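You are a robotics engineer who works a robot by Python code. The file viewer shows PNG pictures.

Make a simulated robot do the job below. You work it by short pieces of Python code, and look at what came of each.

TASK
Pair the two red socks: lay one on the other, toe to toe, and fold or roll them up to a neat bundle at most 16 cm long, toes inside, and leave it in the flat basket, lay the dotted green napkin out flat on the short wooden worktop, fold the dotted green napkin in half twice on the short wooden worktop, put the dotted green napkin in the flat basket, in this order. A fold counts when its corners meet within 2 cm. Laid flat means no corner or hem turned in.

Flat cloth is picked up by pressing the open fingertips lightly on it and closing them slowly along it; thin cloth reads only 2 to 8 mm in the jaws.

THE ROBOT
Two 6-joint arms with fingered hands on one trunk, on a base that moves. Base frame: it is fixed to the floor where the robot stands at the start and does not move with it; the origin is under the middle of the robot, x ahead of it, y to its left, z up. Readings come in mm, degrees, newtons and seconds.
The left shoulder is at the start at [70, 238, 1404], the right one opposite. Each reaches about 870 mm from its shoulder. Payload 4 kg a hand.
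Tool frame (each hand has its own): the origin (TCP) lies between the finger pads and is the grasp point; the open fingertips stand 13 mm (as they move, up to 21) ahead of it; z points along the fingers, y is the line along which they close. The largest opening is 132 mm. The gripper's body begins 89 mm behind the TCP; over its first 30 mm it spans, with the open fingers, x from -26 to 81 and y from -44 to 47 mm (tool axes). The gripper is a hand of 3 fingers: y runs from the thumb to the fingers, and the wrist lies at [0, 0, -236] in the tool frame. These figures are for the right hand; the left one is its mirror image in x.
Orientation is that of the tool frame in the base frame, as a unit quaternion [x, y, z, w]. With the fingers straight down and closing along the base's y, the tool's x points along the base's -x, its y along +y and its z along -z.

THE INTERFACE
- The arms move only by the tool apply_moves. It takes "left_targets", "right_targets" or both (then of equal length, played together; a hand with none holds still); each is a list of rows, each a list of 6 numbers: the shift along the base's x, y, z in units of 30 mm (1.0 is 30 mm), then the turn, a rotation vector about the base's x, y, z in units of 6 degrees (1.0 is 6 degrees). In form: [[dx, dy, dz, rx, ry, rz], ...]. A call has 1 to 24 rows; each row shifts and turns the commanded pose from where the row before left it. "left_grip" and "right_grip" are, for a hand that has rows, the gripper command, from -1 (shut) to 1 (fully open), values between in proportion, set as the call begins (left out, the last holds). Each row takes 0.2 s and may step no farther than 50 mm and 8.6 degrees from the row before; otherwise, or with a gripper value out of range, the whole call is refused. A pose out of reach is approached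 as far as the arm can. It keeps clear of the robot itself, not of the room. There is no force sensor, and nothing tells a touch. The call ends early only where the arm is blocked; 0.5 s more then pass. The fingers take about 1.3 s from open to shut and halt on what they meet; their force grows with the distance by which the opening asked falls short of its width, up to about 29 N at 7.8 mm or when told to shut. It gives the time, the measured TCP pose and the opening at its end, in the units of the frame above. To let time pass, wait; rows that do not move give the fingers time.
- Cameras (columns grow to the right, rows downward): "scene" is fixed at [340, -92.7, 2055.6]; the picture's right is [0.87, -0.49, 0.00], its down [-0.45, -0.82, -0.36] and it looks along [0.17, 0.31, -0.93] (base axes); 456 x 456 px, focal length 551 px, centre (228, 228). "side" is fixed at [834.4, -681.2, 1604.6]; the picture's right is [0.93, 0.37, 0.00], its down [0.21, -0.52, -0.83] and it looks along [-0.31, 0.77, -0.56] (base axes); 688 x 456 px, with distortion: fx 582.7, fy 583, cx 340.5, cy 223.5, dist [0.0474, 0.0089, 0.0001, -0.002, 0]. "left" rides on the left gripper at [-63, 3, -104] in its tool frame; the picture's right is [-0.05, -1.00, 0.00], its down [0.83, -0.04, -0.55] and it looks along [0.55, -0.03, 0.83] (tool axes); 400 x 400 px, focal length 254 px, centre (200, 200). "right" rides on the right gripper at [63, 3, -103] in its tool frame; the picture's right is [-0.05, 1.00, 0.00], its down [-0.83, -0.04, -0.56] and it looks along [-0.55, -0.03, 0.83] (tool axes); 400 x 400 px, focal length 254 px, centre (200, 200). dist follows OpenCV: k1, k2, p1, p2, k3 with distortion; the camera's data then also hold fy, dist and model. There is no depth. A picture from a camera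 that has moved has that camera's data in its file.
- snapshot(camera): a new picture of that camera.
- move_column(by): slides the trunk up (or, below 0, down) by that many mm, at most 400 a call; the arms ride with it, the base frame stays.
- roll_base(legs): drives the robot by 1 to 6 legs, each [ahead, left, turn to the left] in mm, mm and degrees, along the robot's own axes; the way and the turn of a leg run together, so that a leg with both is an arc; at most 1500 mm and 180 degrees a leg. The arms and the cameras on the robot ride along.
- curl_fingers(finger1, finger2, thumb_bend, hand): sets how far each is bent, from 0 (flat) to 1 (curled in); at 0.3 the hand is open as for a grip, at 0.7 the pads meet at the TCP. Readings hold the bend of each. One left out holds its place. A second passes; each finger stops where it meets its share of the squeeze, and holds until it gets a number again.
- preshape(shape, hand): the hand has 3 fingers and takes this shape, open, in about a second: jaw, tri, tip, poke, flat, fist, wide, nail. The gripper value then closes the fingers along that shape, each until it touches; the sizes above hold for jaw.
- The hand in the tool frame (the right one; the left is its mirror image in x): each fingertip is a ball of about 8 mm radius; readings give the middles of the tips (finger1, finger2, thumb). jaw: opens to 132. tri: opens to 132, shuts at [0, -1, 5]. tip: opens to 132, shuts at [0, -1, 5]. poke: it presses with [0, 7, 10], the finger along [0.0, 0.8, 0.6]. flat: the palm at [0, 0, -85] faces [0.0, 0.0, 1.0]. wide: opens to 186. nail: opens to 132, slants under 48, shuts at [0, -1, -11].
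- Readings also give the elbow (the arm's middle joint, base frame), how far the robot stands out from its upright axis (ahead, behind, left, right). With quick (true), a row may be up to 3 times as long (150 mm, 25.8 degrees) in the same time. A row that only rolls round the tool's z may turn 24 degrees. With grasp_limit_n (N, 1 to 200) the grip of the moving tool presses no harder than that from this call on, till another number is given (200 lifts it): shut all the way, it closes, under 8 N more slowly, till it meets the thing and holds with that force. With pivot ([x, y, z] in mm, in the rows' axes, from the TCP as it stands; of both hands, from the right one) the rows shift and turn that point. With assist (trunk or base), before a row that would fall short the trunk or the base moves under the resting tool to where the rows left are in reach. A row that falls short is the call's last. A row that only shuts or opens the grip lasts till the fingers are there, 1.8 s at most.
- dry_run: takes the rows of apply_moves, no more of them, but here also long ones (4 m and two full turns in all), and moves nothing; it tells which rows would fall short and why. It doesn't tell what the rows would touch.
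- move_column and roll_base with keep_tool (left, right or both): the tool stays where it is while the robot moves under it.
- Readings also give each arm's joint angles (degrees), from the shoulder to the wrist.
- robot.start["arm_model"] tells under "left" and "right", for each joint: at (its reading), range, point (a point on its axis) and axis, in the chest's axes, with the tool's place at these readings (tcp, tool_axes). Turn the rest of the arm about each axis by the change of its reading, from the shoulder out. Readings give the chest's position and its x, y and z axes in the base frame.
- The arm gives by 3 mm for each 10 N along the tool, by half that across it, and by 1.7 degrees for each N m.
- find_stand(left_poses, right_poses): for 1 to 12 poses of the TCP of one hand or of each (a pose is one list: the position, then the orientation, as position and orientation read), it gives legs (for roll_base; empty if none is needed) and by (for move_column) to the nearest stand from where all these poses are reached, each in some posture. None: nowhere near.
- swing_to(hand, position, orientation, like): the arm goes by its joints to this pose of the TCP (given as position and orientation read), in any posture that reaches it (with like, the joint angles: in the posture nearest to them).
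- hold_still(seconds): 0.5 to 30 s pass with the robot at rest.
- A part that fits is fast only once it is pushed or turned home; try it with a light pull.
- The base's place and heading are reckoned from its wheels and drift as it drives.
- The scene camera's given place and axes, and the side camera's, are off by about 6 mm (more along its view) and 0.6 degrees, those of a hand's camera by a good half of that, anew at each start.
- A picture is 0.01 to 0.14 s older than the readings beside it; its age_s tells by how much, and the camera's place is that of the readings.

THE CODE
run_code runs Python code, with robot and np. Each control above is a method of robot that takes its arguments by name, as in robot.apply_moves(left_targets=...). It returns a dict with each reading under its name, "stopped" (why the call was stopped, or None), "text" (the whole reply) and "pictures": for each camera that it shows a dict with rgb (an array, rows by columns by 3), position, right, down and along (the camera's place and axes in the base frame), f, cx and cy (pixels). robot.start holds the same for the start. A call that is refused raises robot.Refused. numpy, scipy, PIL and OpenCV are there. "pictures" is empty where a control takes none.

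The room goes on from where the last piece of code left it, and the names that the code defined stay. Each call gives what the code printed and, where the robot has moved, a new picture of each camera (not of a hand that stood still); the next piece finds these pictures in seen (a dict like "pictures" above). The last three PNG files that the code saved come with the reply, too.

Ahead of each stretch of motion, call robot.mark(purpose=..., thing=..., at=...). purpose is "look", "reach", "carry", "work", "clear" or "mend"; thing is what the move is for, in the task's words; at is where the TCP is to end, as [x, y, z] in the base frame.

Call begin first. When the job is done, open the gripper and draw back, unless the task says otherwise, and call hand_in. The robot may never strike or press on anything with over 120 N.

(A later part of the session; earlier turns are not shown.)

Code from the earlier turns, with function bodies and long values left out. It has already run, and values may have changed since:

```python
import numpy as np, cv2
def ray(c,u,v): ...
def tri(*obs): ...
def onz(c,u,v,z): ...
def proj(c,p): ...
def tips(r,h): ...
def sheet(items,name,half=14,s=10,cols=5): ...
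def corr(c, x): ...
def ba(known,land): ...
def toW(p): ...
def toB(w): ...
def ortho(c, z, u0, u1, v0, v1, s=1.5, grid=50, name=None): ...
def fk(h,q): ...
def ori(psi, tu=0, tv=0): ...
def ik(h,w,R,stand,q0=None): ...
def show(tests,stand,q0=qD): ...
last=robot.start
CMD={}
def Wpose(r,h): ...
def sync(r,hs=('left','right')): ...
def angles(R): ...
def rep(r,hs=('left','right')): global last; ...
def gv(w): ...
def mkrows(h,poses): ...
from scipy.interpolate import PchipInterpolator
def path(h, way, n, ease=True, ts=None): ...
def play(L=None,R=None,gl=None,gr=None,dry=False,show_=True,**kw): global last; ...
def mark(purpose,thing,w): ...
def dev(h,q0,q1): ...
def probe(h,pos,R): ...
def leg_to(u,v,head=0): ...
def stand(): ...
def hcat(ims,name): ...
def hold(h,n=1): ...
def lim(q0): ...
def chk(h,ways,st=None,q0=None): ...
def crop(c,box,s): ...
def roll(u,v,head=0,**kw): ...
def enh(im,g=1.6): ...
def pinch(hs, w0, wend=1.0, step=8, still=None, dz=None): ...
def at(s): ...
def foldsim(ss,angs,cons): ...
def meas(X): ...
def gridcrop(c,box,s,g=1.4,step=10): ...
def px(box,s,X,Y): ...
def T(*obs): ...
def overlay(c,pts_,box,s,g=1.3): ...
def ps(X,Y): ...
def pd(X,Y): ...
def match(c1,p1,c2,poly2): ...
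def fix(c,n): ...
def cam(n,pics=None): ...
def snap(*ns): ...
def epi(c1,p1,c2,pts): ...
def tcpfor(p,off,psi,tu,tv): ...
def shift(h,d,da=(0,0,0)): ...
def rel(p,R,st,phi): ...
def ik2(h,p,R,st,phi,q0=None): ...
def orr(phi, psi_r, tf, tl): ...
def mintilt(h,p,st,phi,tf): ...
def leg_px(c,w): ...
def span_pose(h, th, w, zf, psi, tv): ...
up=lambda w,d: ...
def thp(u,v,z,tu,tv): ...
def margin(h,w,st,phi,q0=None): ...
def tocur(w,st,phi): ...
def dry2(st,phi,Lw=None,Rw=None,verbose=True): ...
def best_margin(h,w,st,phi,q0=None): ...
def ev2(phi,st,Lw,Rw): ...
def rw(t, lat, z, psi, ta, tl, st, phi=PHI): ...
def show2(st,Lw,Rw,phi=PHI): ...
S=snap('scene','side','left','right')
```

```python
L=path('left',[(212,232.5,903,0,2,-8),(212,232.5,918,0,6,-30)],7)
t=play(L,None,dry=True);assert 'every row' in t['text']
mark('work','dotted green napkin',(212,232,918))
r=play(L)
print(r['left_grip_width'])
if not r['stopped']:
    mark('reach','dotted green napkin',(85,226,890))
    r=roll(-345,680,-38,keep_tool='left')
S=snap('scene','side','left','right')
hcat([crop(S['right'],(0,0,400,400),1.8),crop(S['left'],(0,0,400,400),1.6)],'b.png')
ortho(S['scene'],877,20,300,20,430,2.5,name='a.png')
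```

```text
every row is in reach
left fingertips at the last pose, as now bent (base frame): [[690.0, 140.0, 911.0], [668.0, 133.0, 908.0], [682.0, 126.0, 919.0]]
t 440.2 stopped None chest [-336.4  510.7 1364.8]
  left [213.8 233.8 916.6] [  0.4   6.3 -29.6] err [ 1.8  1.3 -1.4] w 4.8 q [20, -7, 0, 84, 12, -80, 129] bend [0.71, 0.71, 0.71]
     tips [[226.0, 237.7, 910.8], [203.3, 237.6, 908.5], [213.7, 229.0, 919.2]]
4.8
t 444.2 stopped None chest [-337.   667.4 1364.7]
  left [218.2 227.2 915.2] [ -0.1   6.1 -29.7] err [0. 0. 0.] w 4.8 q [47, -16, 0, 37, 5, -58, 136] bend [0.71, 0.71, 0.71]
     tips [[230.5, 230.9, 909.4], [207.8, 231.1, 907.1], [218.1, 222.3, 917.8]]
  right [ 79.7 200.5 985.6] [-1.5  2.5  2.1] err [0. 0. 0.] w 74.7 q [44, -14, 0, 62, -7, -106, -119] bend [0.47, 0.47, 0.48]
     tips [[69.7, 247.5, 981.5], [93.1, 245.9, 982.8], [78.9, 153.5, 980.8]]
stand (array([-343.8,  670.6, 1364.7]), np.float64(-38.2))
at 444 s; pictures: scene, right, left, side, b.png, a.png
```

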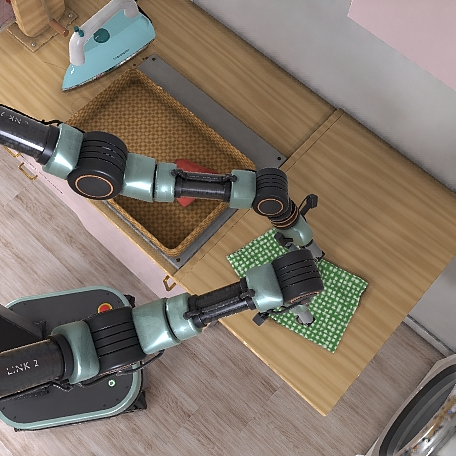

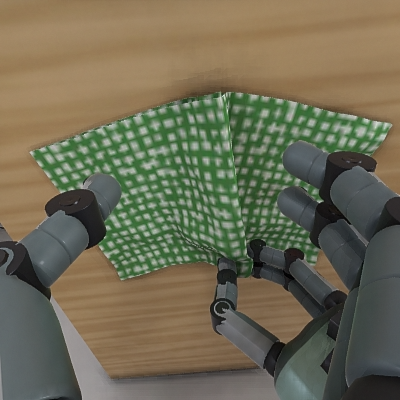

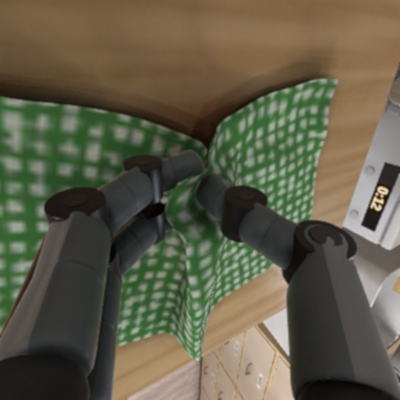

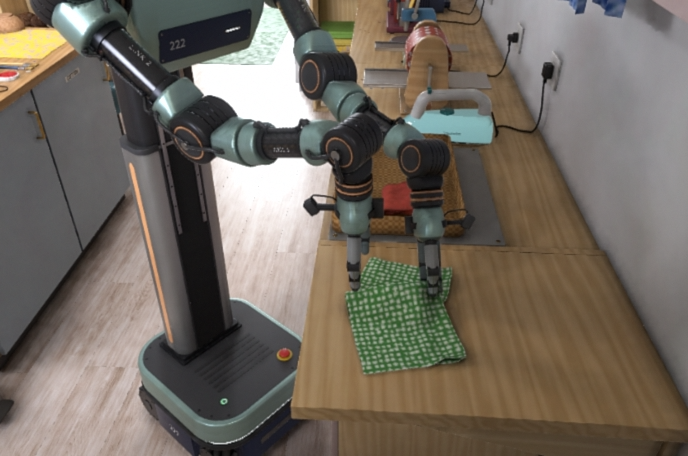

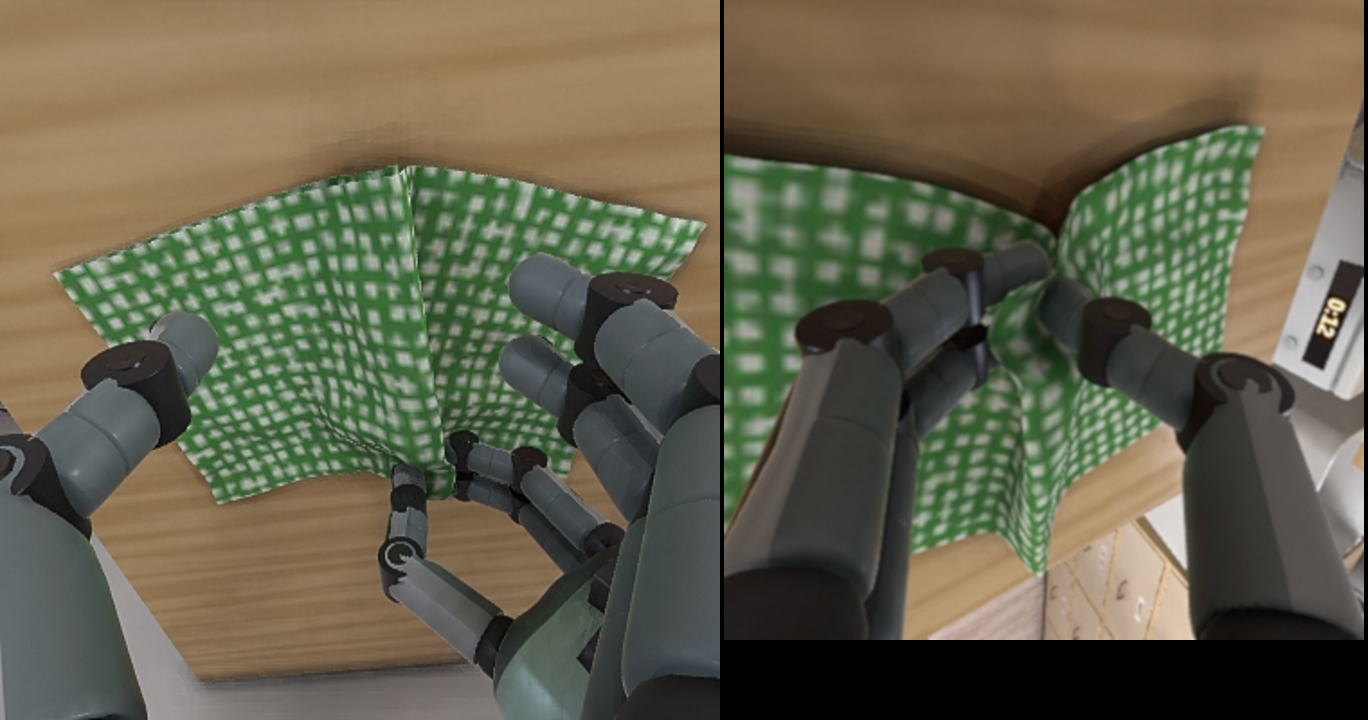

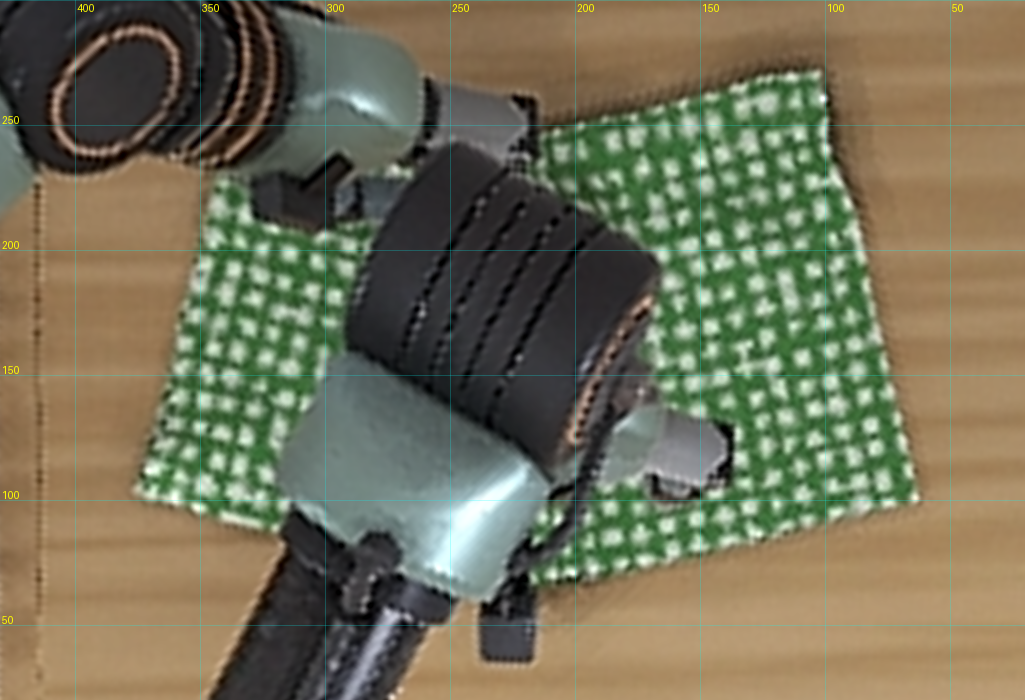

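```python
hcat([gridcrop(S['right'],(160,70,290,160),6,1.0,10),gridcrop(S['left'],(150,300,240,380),6,1.0,10)],'b.png')
hcat([gridcrop(S['side'],(335,250,455,330),8,1.0,10)],'a.png')
```

```text
at 444 s; pictures: b.png, a.png
```

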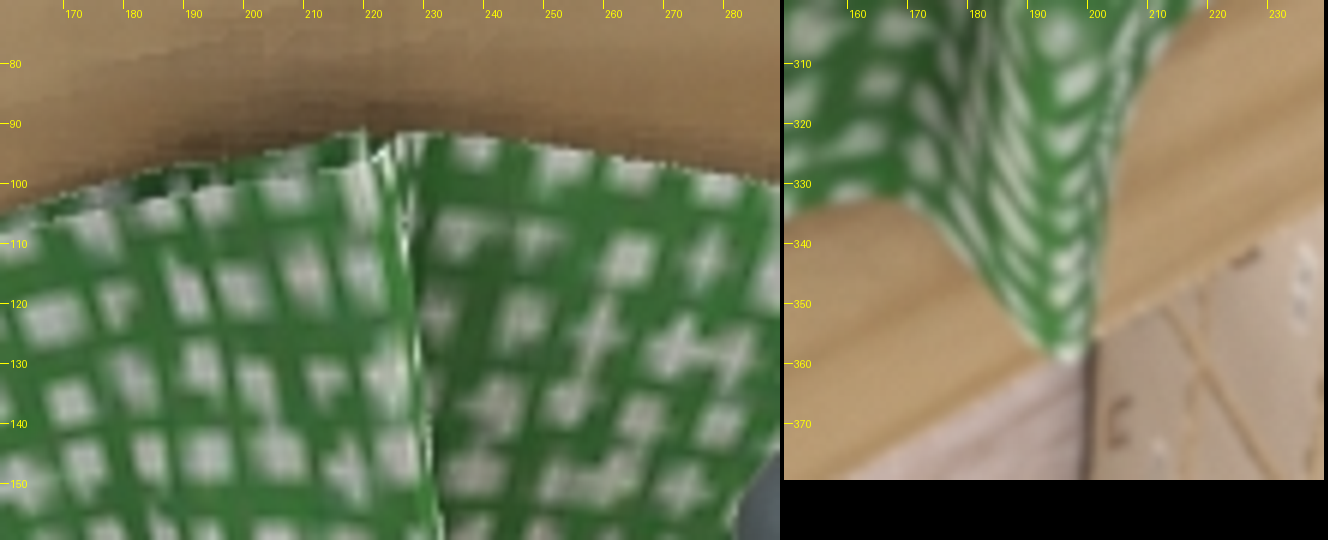

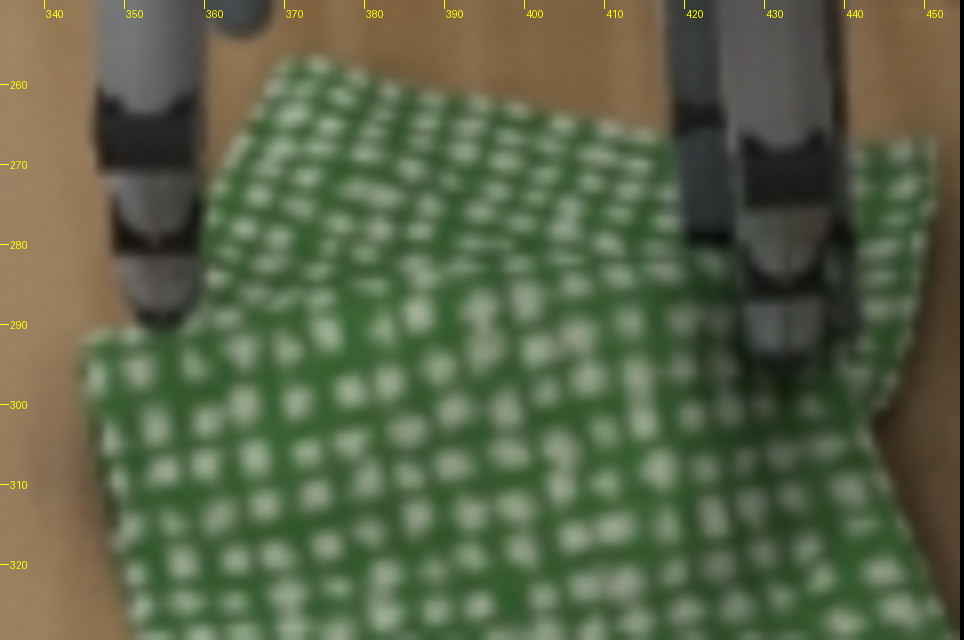

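```python
print('apex hem R+L',T((S['right'],224,94),(S['left'],196.5,360)))
print('apex hem R+side',T((S['right'],224,94),(S['side'],345,291.5)))
print('apex hem L+side',T((S['left'],196.5,360),(S['side'],345,291.5)))
print('corner right',toW(onz(S['right'],29.5,151.5,877)),toW(onz(S['side'],364,374,877)))
print('corner left',toW(onz(S['right'],392,123,877)),toW(onz(S['side'],370,257,877)))
for px in [(228,130),(233,160),(238,195),(243,230)]:
    print(px,[toW(onz(S['right'],*px,z)).round(1) for z in (912,922)])
print('left cam ridge foot',toW(onz(S['left'],168,333,878)),toW(onz(S['left'],214,304,878)))
```

```text
apex hem R+L (array([ 61.9, 223.8, 908.8]), [0.4, 0.4])
apex hem R+side (array([ 61.2, 223.9, 909. ]), [0.5, 0.5])
apex hem L+side (array([ 60.9, 223.4, 908.6]), [0.5, 0.5])
corner right [102.4  55.9 877. ] [101.5  60.8 877. ]
corner left [108.3 376.5 877. ] [103.3 371.8 877. ]
(228, 130) [array([ 86.1, 226.1, 912. ]), array([ 82. , 224.7, 922. ])]
(233, 160) [array([110.9, 229.7, 912. ]), array([105.4, 228.1, 922. ])]
(238, 195) [array([145.3, 234. , 912. ]), array([137.9, 232.2, 922. ])]
(243, 230) [array([187.6, 239.3, 912. ]), array([177.9, 237.2, 922. ])]
left cam ridge foot [ 64.9 234.6 878. ] [ 74.  187.4 878. ]
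at 444 s; pictures: none, as the robot has not moved
```

```python
SA=S
R=path('right',[(86,216,950,2,1,1),(88,219,922,4,0,0)],6)
t=play(None,R,dry=True);assert 'every row' in t['text']
mark('reach','dotted green napkin',(88,224,890))
r=play(None,R,gr=46)
S=snap('scene','side','left','right')
hcat([gridcrop(S['right'],(60,20,340,300),2.6,1.0,20),gridcrop(S['left'],(100,220,300,400),3,1.0,20)],'b.png')
print('tube ends',toW(onz(SA['right'],121,279,882)),toW(onz(SA['side'],451,267,882)),toW(onz(SA['side'],466,358,882)))
```

```text
every row is in reach
right fingertips at the last pose, as now bent (base frame): [[537.0, 121.0, 917.0], [559.0, 130.0, 917.0], [582.0, 39.0, 918.0]]
t 445.8 stopped None chest [-337.1  668.  1364.8]
  right [ 90.  217.4 920.7] [ 4.1 -0.4 -0.2] err [ 2.  -1.6 -1.3] w 46.0 q [44, -16, 0, 49, -12, -94, -122] bend [0.56, 0.56, 0.56]
     tips [[75.5, 246.9, 915.4], [99.4, 248.5, 915.5], [93.1, 185.3, 916.4]]
tube ends [283.6  89.5 882. ] [265.5 342.9 882. ] [268.3 101.7 882. ]
at 446 s; pictures: scene, right, side, b.png
```

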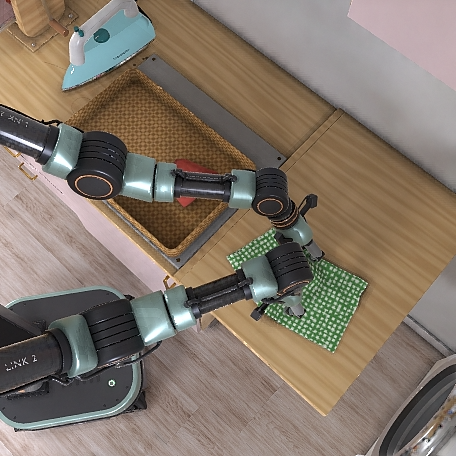

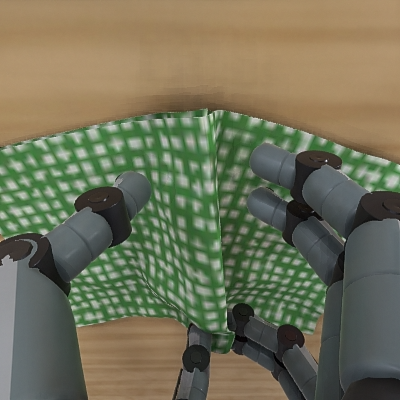

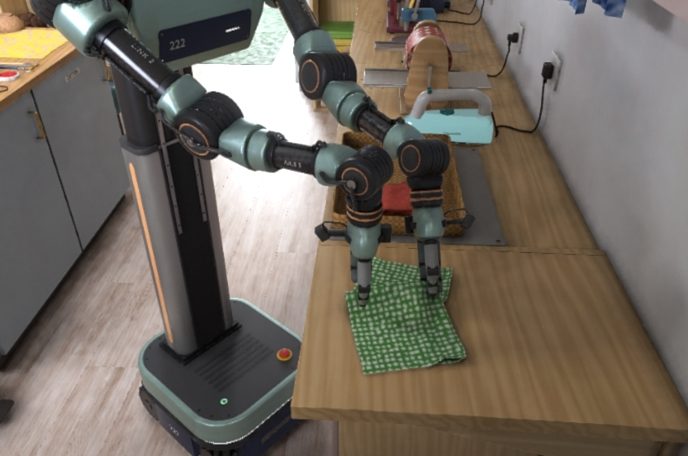

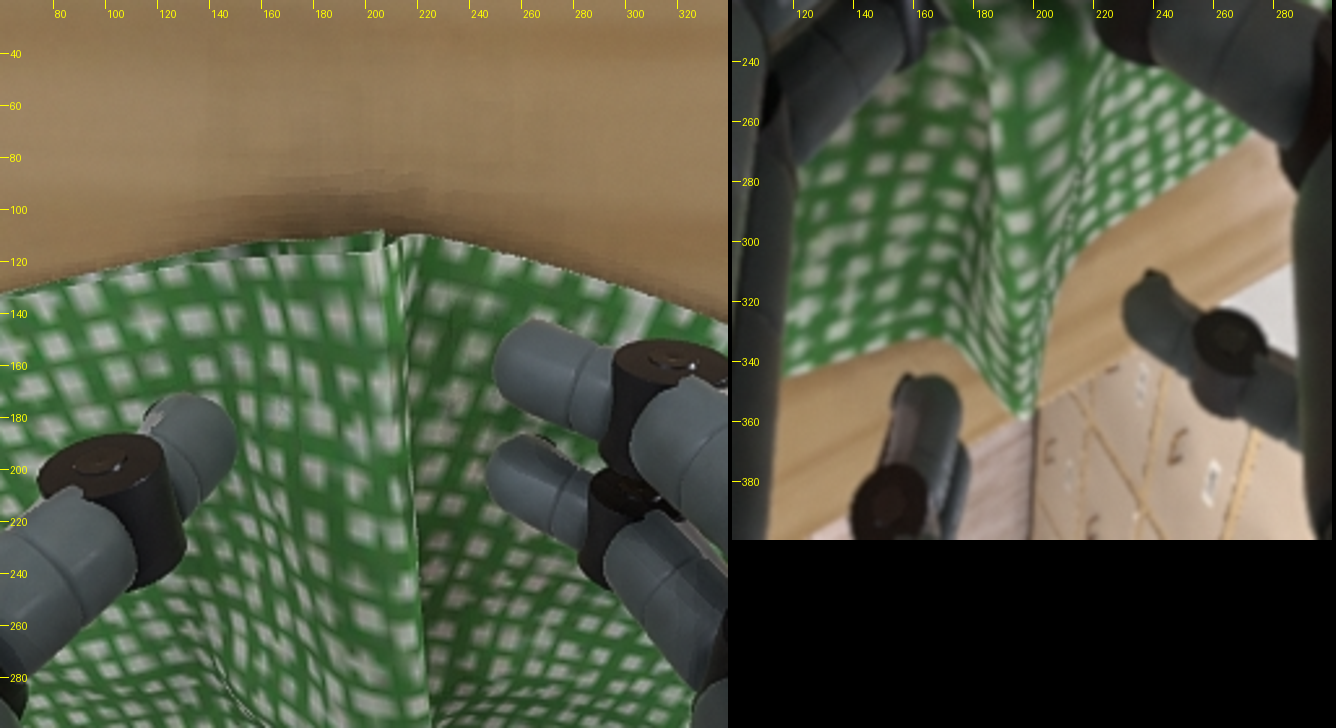

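```python
def samp(c,W):
    px=proj(c,toB(W.reshape(-1,3))).astype(np.float32).reshape(W.shape[:-1]+(2,))
    g=c['rgb'].astype(np.float32);g=(g[...,0]+g[...,2])/(g.sum(-1)+1)
    return cv2.remap(g,px[...,0],px[...,1],cv2.INTER_LINEAR)
def ncc(a,b): a=a-a.mean();b=b-b.mean();return (a*b).sum()/np.sqrt((a*a).sum()*(b*b).sum()+1e-12)
def section(ca,cb,u0,vs,du=14,dv=7,zs=np.arange(874,925,1.),slopes=(-2,-1.4,-.9,-.5,-.2,0,.2,.5,.9,1.4,2)):
    uu,vv=np.meshgrid(np.arange(-du,du+.1,1.),np.linspace(-dv,dv,15))
    for v in vs:
        best=[]
        for s in slopes:
            k=1/np.hypot(1,s)
            for z in zs:
                W=np.stack([u0+uu,v+vv*k,z+s*vv*k],-1);best.append((ncc(samp(ca,W),samp(cb,W)),z,s))
        best.sort(reverse=True);print(v,[(round(float(a),2),float(b),c) for a,b,c in best[:2]])
section(SA['right'],S['right'],86,[190,196,202,208,214,220,232,236,240])
print();section(SA['right'],SA['side'],88,[175,182,190,196,202,208,214])
```

```text
190 [(0.95, 877.0, 0.9), (0.95, 878.0, 0.9)]
196 [(0.95, 881.0, 0.5), (0.95, 882.0, 0.5)]
202 [(0.96, 884.0, 0.2), (0.96, 885.0, 0.2)]
208 [(0.98, 888.0, 0.9), (0.98, 888.0, 0.5)]
214 [(0.98, 893.0, 0.9), (0.98, 893.0, 0.5)]
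220 [(0.98, 895.0, 0), (0.98, 895.0, 0.2)]
232 [(0.8, 878.0, -1.4), (0.8, 879.0, -0.9)]
236 [(0.88, 874.0, -2), (0.87, 875.0, -2)]
240 [(0.89, 874.0, 0.9), (0.89, 874.0, 0.5)]

175 [(0.66, 881.0, 0), (0.65, 881.0, 0.2)]
182 [(0.66, 882.0, 0.2), (0.64, 883.0, 0.2)]
190 [(0.64, 898.0, 1.4), (0.64, 899.0, 1.4)]
196 [(0.6, 889.0, 0.9), (0.59, 889.0, 1.4)]
202 [(0.58, 895.0, 0.9), (0.57, 895.0, 1.4)]
208 [(0.67, 901.0, 0.9), (0.66, 902.0, 0.9)]
214 [(0.62, 908.0, 1.4), (0.61, 909.0, 1.4)]
at 446 s; pictures: none, as the robot has not moved
```

```python
r=play(None,path('right',[(87,219.6,900.8,4,0,0)],3))
mark('work','dotted green napkin',(88,225,890))
r=pinch(['right'],46,28,step=6,still={'right':0.7},dz={'right':-9.8})
S=snap('scene','side','left','right')
hcat([gridcrop(S['right'],(60,60,340,340),2.6,1.0,20),gridcrop(S['left'],(100,220,300,400),3,1.0,20)],'b.png')
```

```text
t 447.6 stopped None chest [-337.   667.9 1364.7]
  right [ 87.9 220.1 900.3] [ 4.1 -0.4 -0.3] err [ 0.9  0.5 -0.5] w 46.0 q [44, -16, 0, 46, -12, -91, -122] bend [0.56, 0.56, 0.56]
     tips [[73.3, 249.6, 894.9], [97.3, 251.3, 895.1], [90.9, 188.0, 896.0]]
40.0 [(39.1, 897.0)]
34.0 [(31.6, 893.9)]
28.0 [(28.7, 890.6)]
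t 449.7 stopped None chest [-337.   668.  1364.7]
  right [ 87.6 227.3 890.6] [ 4.1 -0.4 -0.3] err [ 1.1  1.5 -0.4] w 28.7 q [42, -16, 0, 46, -12, -90, -121] bend [0.63, 0.63, 0.61]
     tips [[74.2, 245.9, 886.8], [97.8, 247.8, 886.3], [89.4, 207.2, 887.6]]
at 450 s; pictures: scene, right, side, b.png
```

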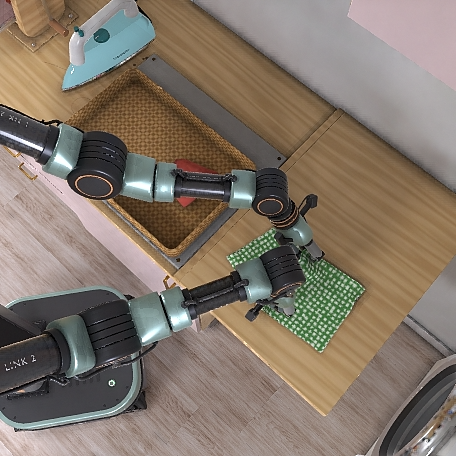

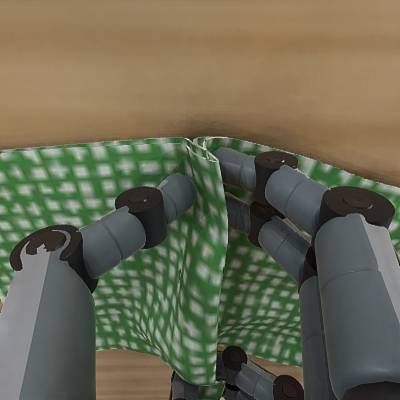

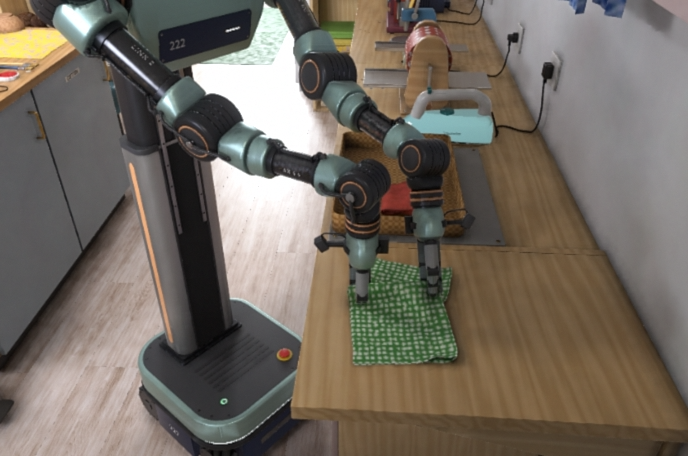

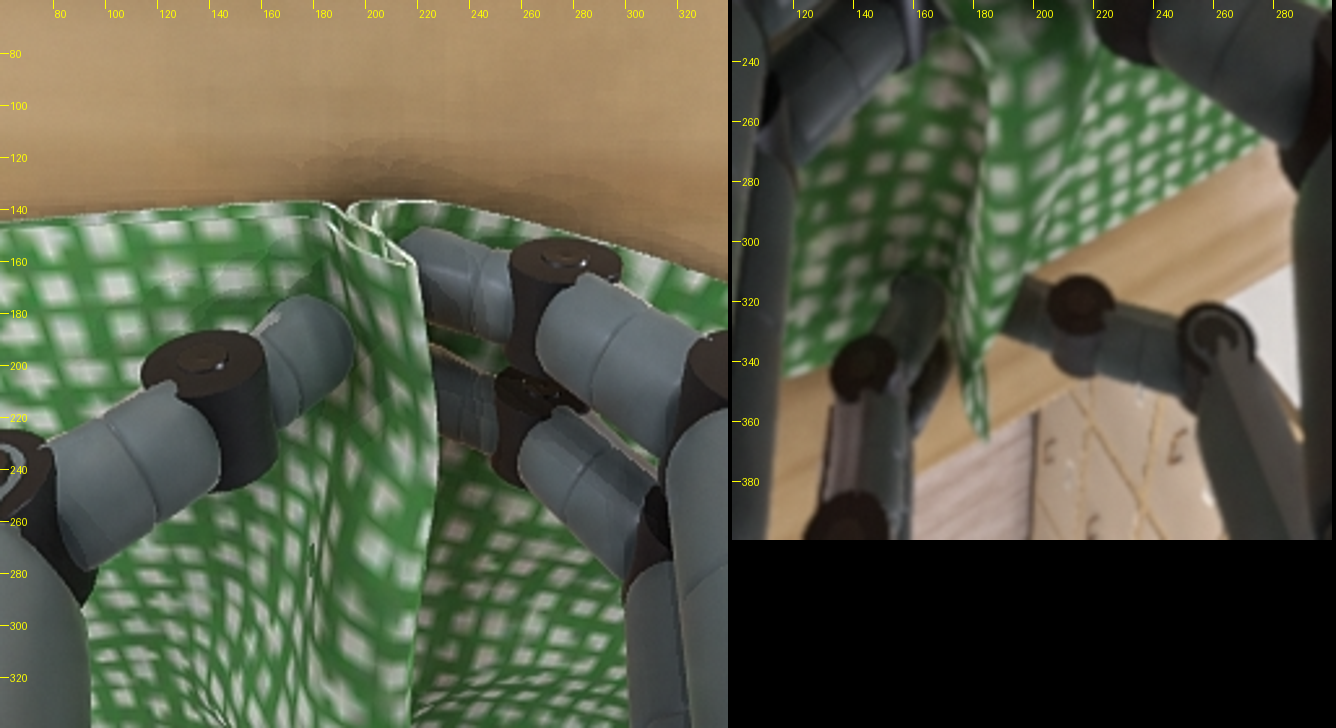

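```python
r=robot.snapshot(camera='right');rep(r)
c=fix(r['pictures']['right'],'right')
S=snap('scene','side','left','right')
hcat([gridcrop(S['right'],(140,110,280,240),5,1.0,20),gridcrop(S['side'],(335,240,475,380),4.6,1.0,20)],'b.png')
ortho(S['scene'],877,20,300,20,430,2.5,name='a.png')
```

```text
Traceback (most recent call last):
  File "code182", line 1, in <module>
    r=robot.snapshot(camera='right');rep(r)
                                     ~~~^^^
  File "code10", line 18, in rep
    print('t',r['clock'],'stopped',r['stopped'],'chest',toW(r['chest position']))
              ~^^^^^^^^^
KeyError: 'clock'
at 450 s; pictures: none, as the robot has not moved
```

```python
print(list(r.keys()));print(r['text'][:600]);r=None
print(last.keys())
S=snap('scene','side','left','right')
hcat([gridcrop(S['right'],(140,110,280,240),5,1.0,20),gridcrop(S['side'],(335,240,475,380),4.6,1.0,20)],'b.png')
ortho(S['scene'],877,20,300,20,430,2.5,name='a.png')
print('corner right',toW(onz(S['side'],352,363,877)),'left',toW(onz(S['side'],368,259,877)))
```

```text
['stopped', 'text', 'taken', 'pictures']
taken
dict_keys(['stopped', 'text', 'taken', 'pictures'])
corner right [ 81.   82.8 877. ] left [ 99.3 364.8 877. ]
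at 450 s; pictures: b.png, a.png
```

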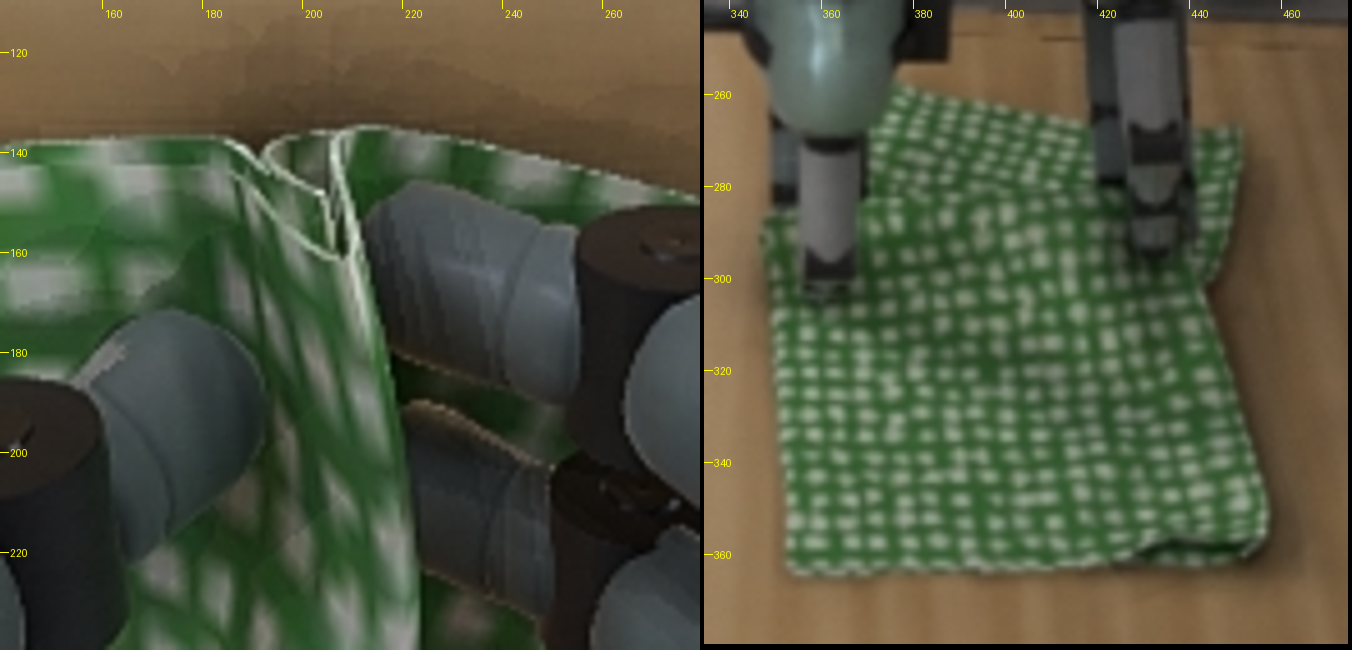

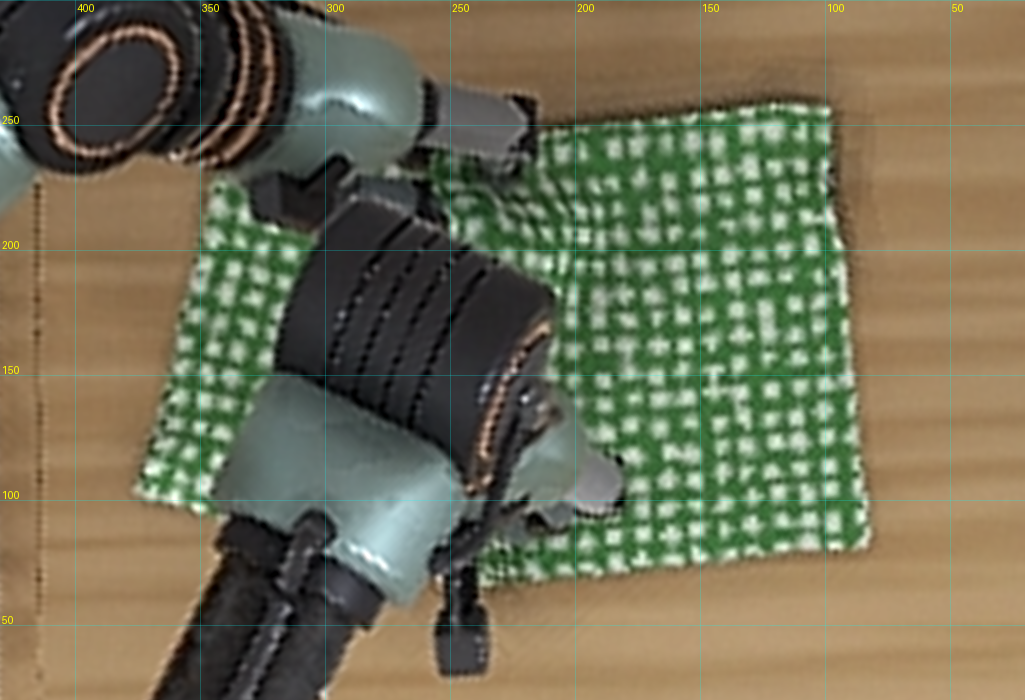

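```python
r=play(None,hold('right',1),gr=0,grasp_limit_n=14)
rep(r)
S=snap('scene','side','left','right')
hcat([gridcrop(S['right'],(140,110,280,240),5,1.0,20),gridcrop(S['left'],(100,130,300,400),2.4,1.0,20)],'b.png')
ortho(S['scene'],877,20,300,20,430,2.5,name='a.png')
```

```text
t 451.1 stopped None chest [-337.   667.9 1364.7]
  right [ 87.8 227.4 890.6] [ 4.1 -0.4 -0.2] err [ 1.2  1.5 -0.4] w 10.8 q [42, -16, 0, 46, -12, -90, -121] bend [0.7, 0.71, 0.68]
     tips [[75.0, 235.5, 887.1], [99.3, 236.5, 887.8], [88.2, 220.1, 889.8]]
t 451.1 stopped None chest [-337.   667.9 1364.7]
  left [218.1 227.5 915.3] [ -0.1   6.1 -29.7] err [-0.1  0.3  0.1] w 4.8 q [47, -16, 0, 37, 5, -58, 136] bend [0.71, 0.71, 0.71]
     tips [[230.4, 231.3, 909.5], [207.7, 231.4, 907.2], [218.0, 222.7, 917.9]]
  right [ 87.8 227.4 890.6] [ 4.1 -0.4 -0.2] err [ 1.2  1.5 -0.4] w 10.8 q [42, -16, 0, 46, -12, -90, -121] bend [0.7, 0.71, 0.68]
     tips [[75.0, 235.5, 887.1], [99.3, 236.5, 887.8], [88.2, 220.1, 889.8]]
at 451 s; pictures: scene, right, side, b.png, a.png
```

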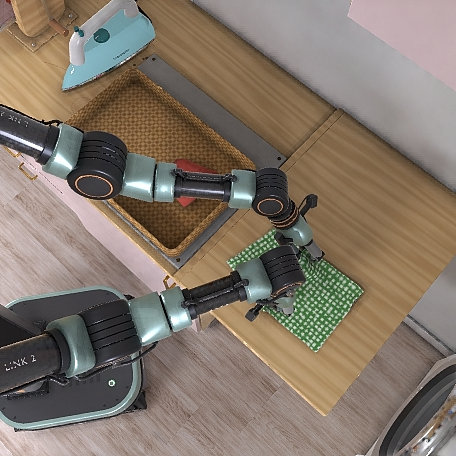

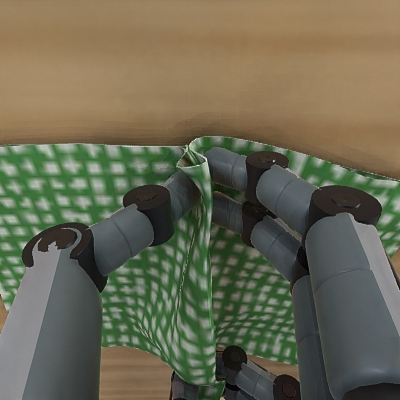

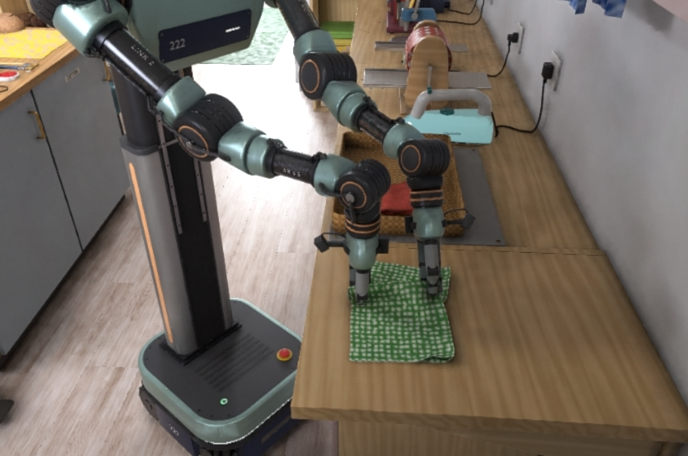

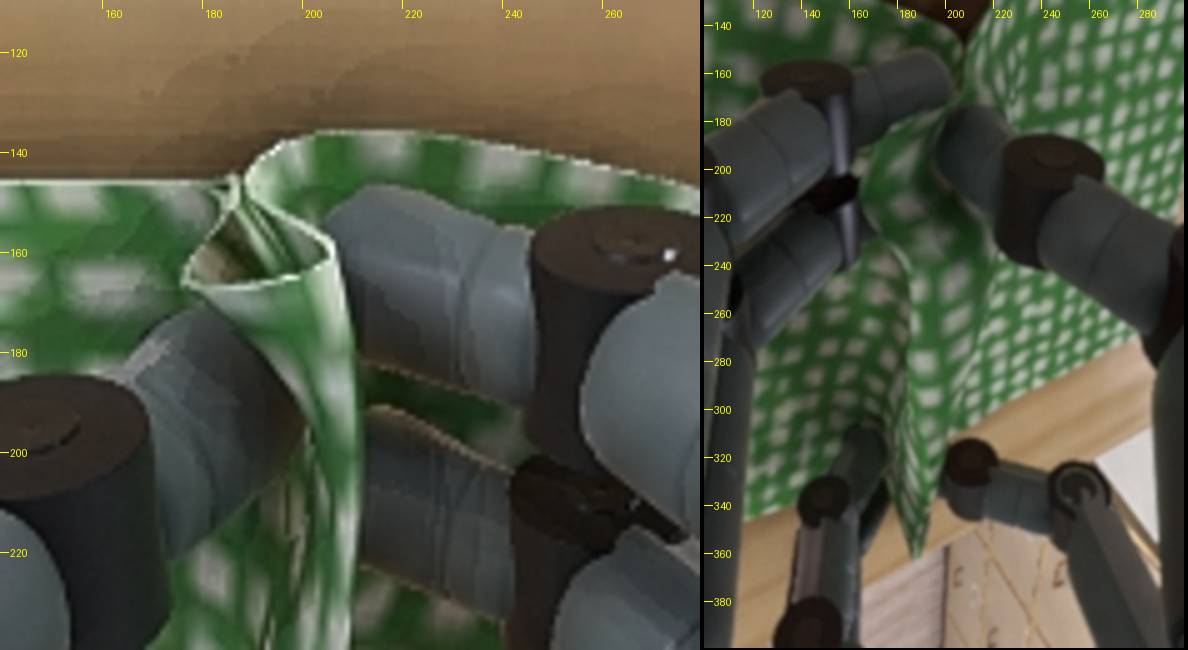

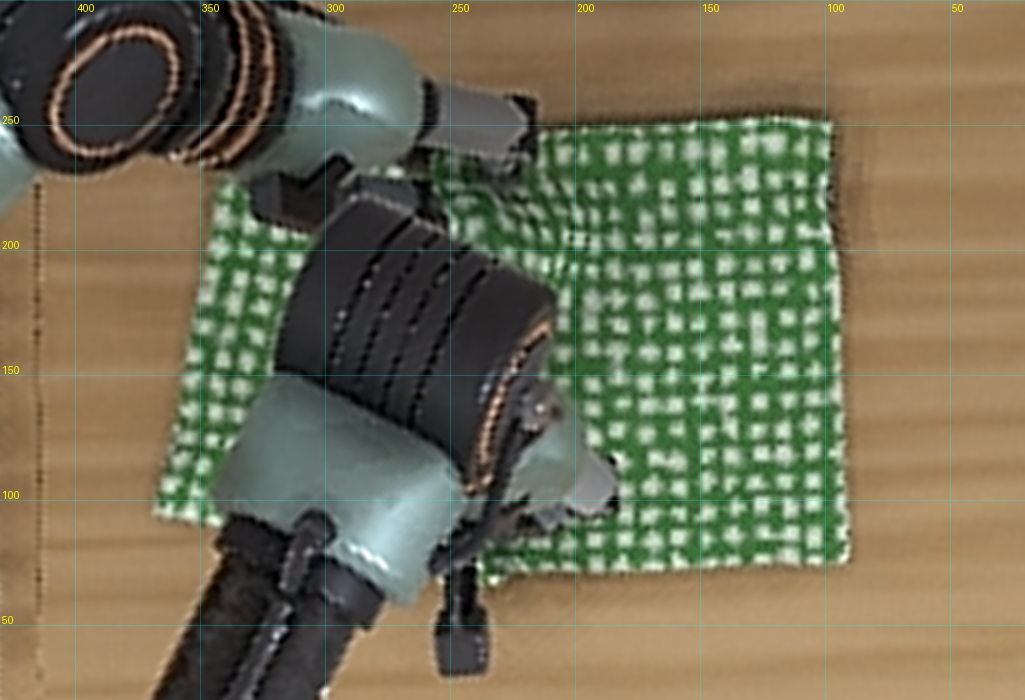

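```python
def toR(w,st=None):
    s,ph=stand() if st is None else st
    a=np.array([np.cos(np.radians(ph)),np.sin(np.radians(ph))]);l=np.array([-a[1],a[0]])
    d=np.array(w[:2])-s[:2];k=np.array(w[4:6])
    return np.array([d@a,d@l,w[2],w[3]-ph,k@a,k@l])
def cur(h): return tuple(np.r_[CMD[h][0],angles(CMD[h][1])])
def pairstate():
    l,r_=toR(cur('left')),toR(cur('right'));c=(l+r_)/2;d=l[:2]-r_[:2]
    # t,lat,zL,zR,angle,spacing,psiL,taL,tlL,psiR,taR,tlR
    return np.r_[c[0],c[1],l[2],r_[2],np.degrees(np.arctan2(d[1],d[0])),np.linalg.norm(d),l[3:],r_[3:]]
def pairways(x):
    s,ph=stand();e=np.array([np.cos(np.radians(x[4])),np.sin(np.radians(x[4]))])*x[5]/2
    a=np.array([np.cos(np.radians(ph)),np.sin(np.radians(ph))]);l=np.array([-a[1],a[0]])
    def f(t,lat,z,psi,ta,tl):
        p=s[:2]+t*a+lat*l;k=ta*a+tl*l;return (p[0],p[1],z,psi+ph,k[0],k[1])
    return f(x[0]+e[0],x[1]+e[1],x[2],*x[6:9]),f(x[0]-e[0],x[1]-e[1],x[3],*x[9:12])
def pairpath(X,n,ts=None,ease=True,x0=None):
    A=np.array([pairstate() if x0 is None else x0]+[list(x) for x in X],float)
    if ts is None: ts=np.linspace(0,1,len(A))
    t=np.arange(1,n+1)/n
    if ease: t=.5*t+.5*(3*t*t-2*t**3)
    W=[pairways(x) for x in PchipInterpolator(ts,A,axis=0)(t)]
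    return [(np.array(w[0][:3]),ori(*w[0][3:])) for w in W],[(np.array(w[1][:3]),ori(*w[1][3:])) for w in W],W
def margins(W,step=2):
    s,ph=stand();qs={h:last[h+'_joint angles'] for h in('left','right')}
    for w in W[::-1][::step][::-1]:
        o=[]
        for h,ww in zip(('left','right'),w):
            q,e,m=best_margin(h,ww,s,ph,qs[h]);qs[h]=q;o+= [q.round(0).astype(int).tolist(),round(float(e),1),round(float(m),1)]
        print(round(w[0][2]),*o)
print(pairstate().round(1))
X=[(665,-41,935,930,39,134,38,21,-24,42,1,2),
   (674,-36,995,995,43,135,41,19,-26,45,6,6),
   (710,-20,1042,1042,62,135,53,22,-22,62,17,11),
   (772,-2,1048,1048,90,135,67,29,-13,84,29,13)]
L,R,W=pairpath(X,22,ts=[0,.2,.42,.68,1]);margins(W)
t=play(L,R,dry=True)
```

```text
[664.5 -42.  915.2 891.   38.8 131.6  38.1  23.1 -19.6  42.2   0.    0. ]
918 [52, -15, 0, 29, 9, -56, 134] 0.0 3.0 [44, -16, 0, 45, -11, -90, -121] 0.0 1.1
926 [52, -14, 0, 30, 12, -58, 133] 0.0 3.7 [43, -16, 0, 49, -10, -93, -122] 0.0 0.6
940 [52, -13, 0, 32, 14, -61, 133] 0.0 4.2 [42, -16, 0, 55, -10, -96, -123] 0.0 0.1
970 [53, -13, 0, 36, 15, -67, 135] 0.0 4.9 [42, -16, 0, 62, -9, -100, -125] 0.0 -0.1
1000 [54, -12, 0, 40, 16, -72, 138] 0.0 5.5 [42, -16, 0, 67, -7, -102, -128] 0.0 0.1
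1026 [55, -12, 0, 43, 14, -75, 144] 0.0 6.1 [43, -15, 0, 69, -4, -100, -134] 0.0 1.3
1041 [56, -11, 0, 45, 12, -76, 150] 0.0 6.6 [45, -14, 0, 67, -2, -95, -143] 0.0 2.9
1045 [56, -11, 0, 45, 10, -75, 155] 0.0 6.7 [47, -13, 0, 63, 0, -89, -150] 0.0 3.9
1047 [57, -11, 0, 44, 7, -73, 159] 0.0 6.6 [50, -13, 0, 57, 1, -82, -157] 0.0 4.9
1048 [57, -12, 0, 43, 4, -71, 163] 0.0 6.2 [54, -12, 0, 50, 2, -76, -162] 0.0 5.7
1048 [57, -12, 0, 42, 2, -70, 165] 0.0 5.8 [57, -12, 0, 43, 2, -70, -166] 0.0 6.1
right hand would fall short: row 6, 7, 8, 9, 10, 11, 12, 13 (row 6: the arm would meet the robot's body; short by 10.0 mm and 1.0 degrees; another posture of the arm reaches the last pose; with assist the robot looks for a place from which the rows are in reach)
left fingertips at the last pose, as now bent (base frame): [[766.0, 181.0, 1042.0], [749.0, 164.0, 1042.0], [765.0, 166.0, 1051.0]]
right fingertips at the last pose, as now bent (base frame): [[705.0, 39.0, 1038.0], [715.0, 60.0, 1045.0], [722.0, 42.0, 1051.0]]
at 451 s; pictures: scene, side
```

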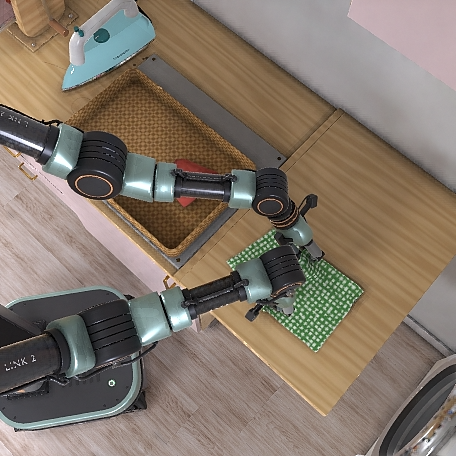

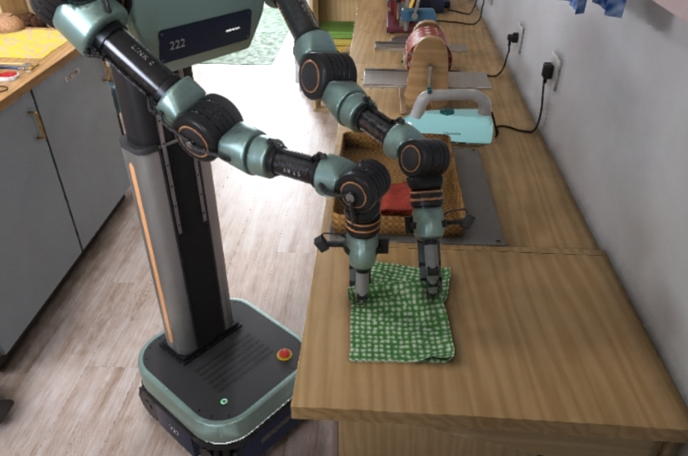

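```python
X=[(666,-44,935,930,39,134,38,21,-21,42,1,5),
   (676,-42,995,995,43,135,41,19,-23,45,5,11),
   (712,-24,1042,1042,62,135,53,22,-20,62,16,14),
   (772,-2,1048,1048,90,135,67,29,-13,84,29,13)]
L,R,W=pairpath(X,24,ts=[0,.2,.42,.68,1]);margins(W,3)
t=play(L,R,dry=True)
if 'every row' in t['text']:
    mark('work','dotted green napkin',W[-1][0])
    r=play(L,R)
    S=snap('scene','side','left','right')
    hcat([crop(S['side'],(340,150,540,380),4),crop(S['scene'],(230,170,400,340),3.4)],'a.png')
```

```text
920 [52, -15, 0, 28, 8, -56, 135] 0.0 2.6 [43, -15, 0, 47, -9, -91, -122] 0.0 1.5
935 [53, -15, 0, 29, 9, -59, 135] 0.0 3.0 [42, -14, 0, 55, -6, -96, -123] 0.0 1.7
974 [54, -14, 0, 34, 11, -67, 137] 0.0 3.7 [42, -13, 0, 63, -1, -101, -125] 0.0 2.8
1013 [56, -14, 0, 39, 11, -73, 142] 0.0 4.4 [43, -12, 0, 67, 2, -102, -130] 0.0 4.1
1040 [57, -13, 0, 43, 10, -75, 150] 0.0 5.4 [46, -12, 0, 66, 4, -96, -142] 0.0 5.2
1045 [57, -12, 0, 43, 7, -74, 156] 0.0 6.0 [49, -12, 0, 61, 3, -87, -152] 0.0 5.6
1048 [57, -12, 0, 43, 4, -72, 162] 0.0 6.0 [53, -12, 0, 52, 3, -78, -160] 0.0 6.0
1048 [57, -12, 0, 42, 2, -70, 165] 0.0 5.8 [57, -12, 0, 43, 2, -70, -166] 0.0 6.1
every row is in reach
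left fingertips at the last pose, as now bent (base frame): [[766.0, 181.0, 1042.0], [749.0, 164.0, 1042.0], [765.0, 166.0, 1051.0]]
right fingertips at the last pose, as now bent (base frame): [[705.0, 39.0, 1038.0], [715.0, 60.0, 1045.0], [722.0, 42.0, 1050.0]]
t 456.9 stopped None chest [-336.4  667.5 1364.7]
  left [ 300.9  244.5 1048.7] [ 28.4  14.8 -28.1] err [-2.4 -0.1  0.7] w 4.1 q [55, -13, 0, 48, 0, -72, 165] bend [0.71, 0.71, 0.71]
     tips [[309.6, 252.8, 1041.5], [289.2, 242.6, 1041.6], [304.2, 238.8, 1050.4]]
  right [ 221.   140.  1047.8] [45.8 31.1 -7.9] err [ 1.2  1.6 -0.2] w 2.6 q [54, -12, 0, 48, 1, -72, -166] bend [0.71, 0.71, 0.7]
     tips [[211.1, 135.3, 1037.0], [226.6, 153.4, 1043.0], [226.0, 134.7, 1048.5]]
at 457 s; pictures: scene, right, left, side, a.png
```

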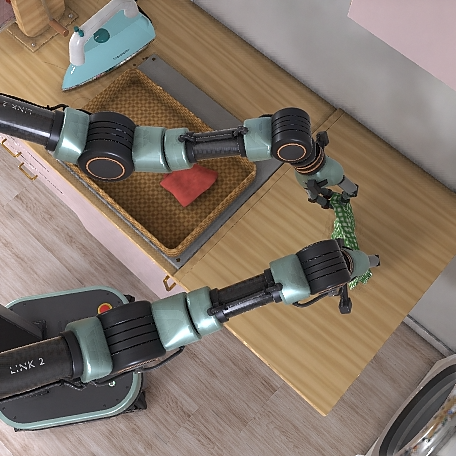

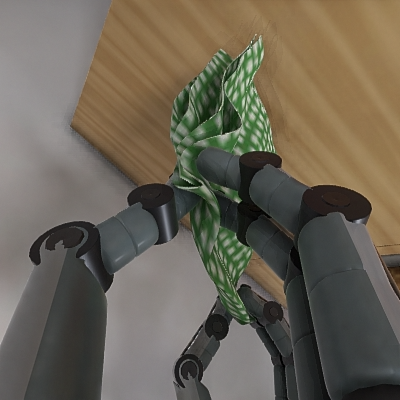

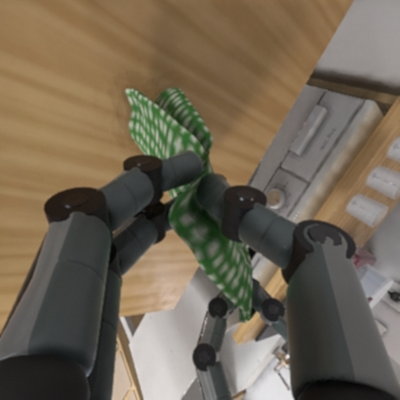

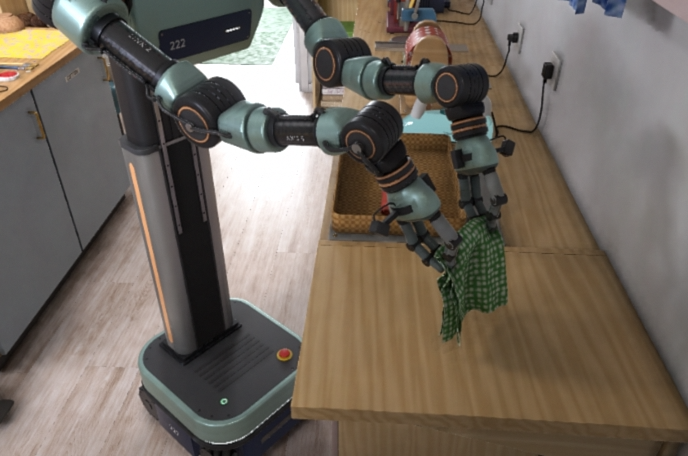

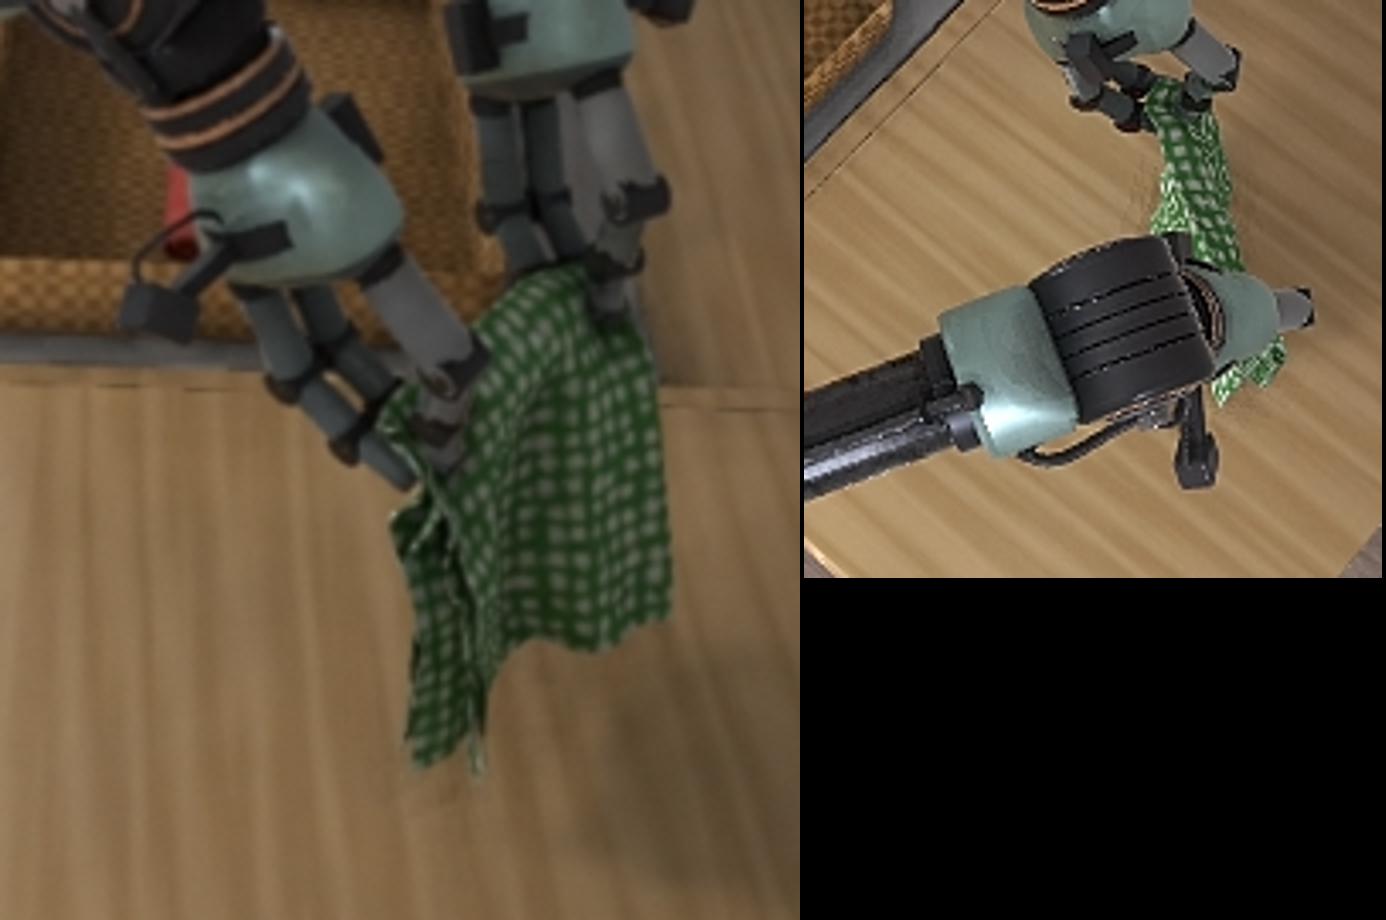

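```python
hcat([gridcrop(S['right'],(150,20,300,240),4.2,1.2,10),gridcrop(S['left'],(110,70,270,330),3.5,1.2,20)],'b.png')
hcat([gridcrop(S['side'],(420,205,520,355),6.2,1.6,10),gridcrop(S['scene'],(320,185,390,300),8,1.2,10)],'a.png')
```

```text
at 457 s; pictures: b.png, a.png
```

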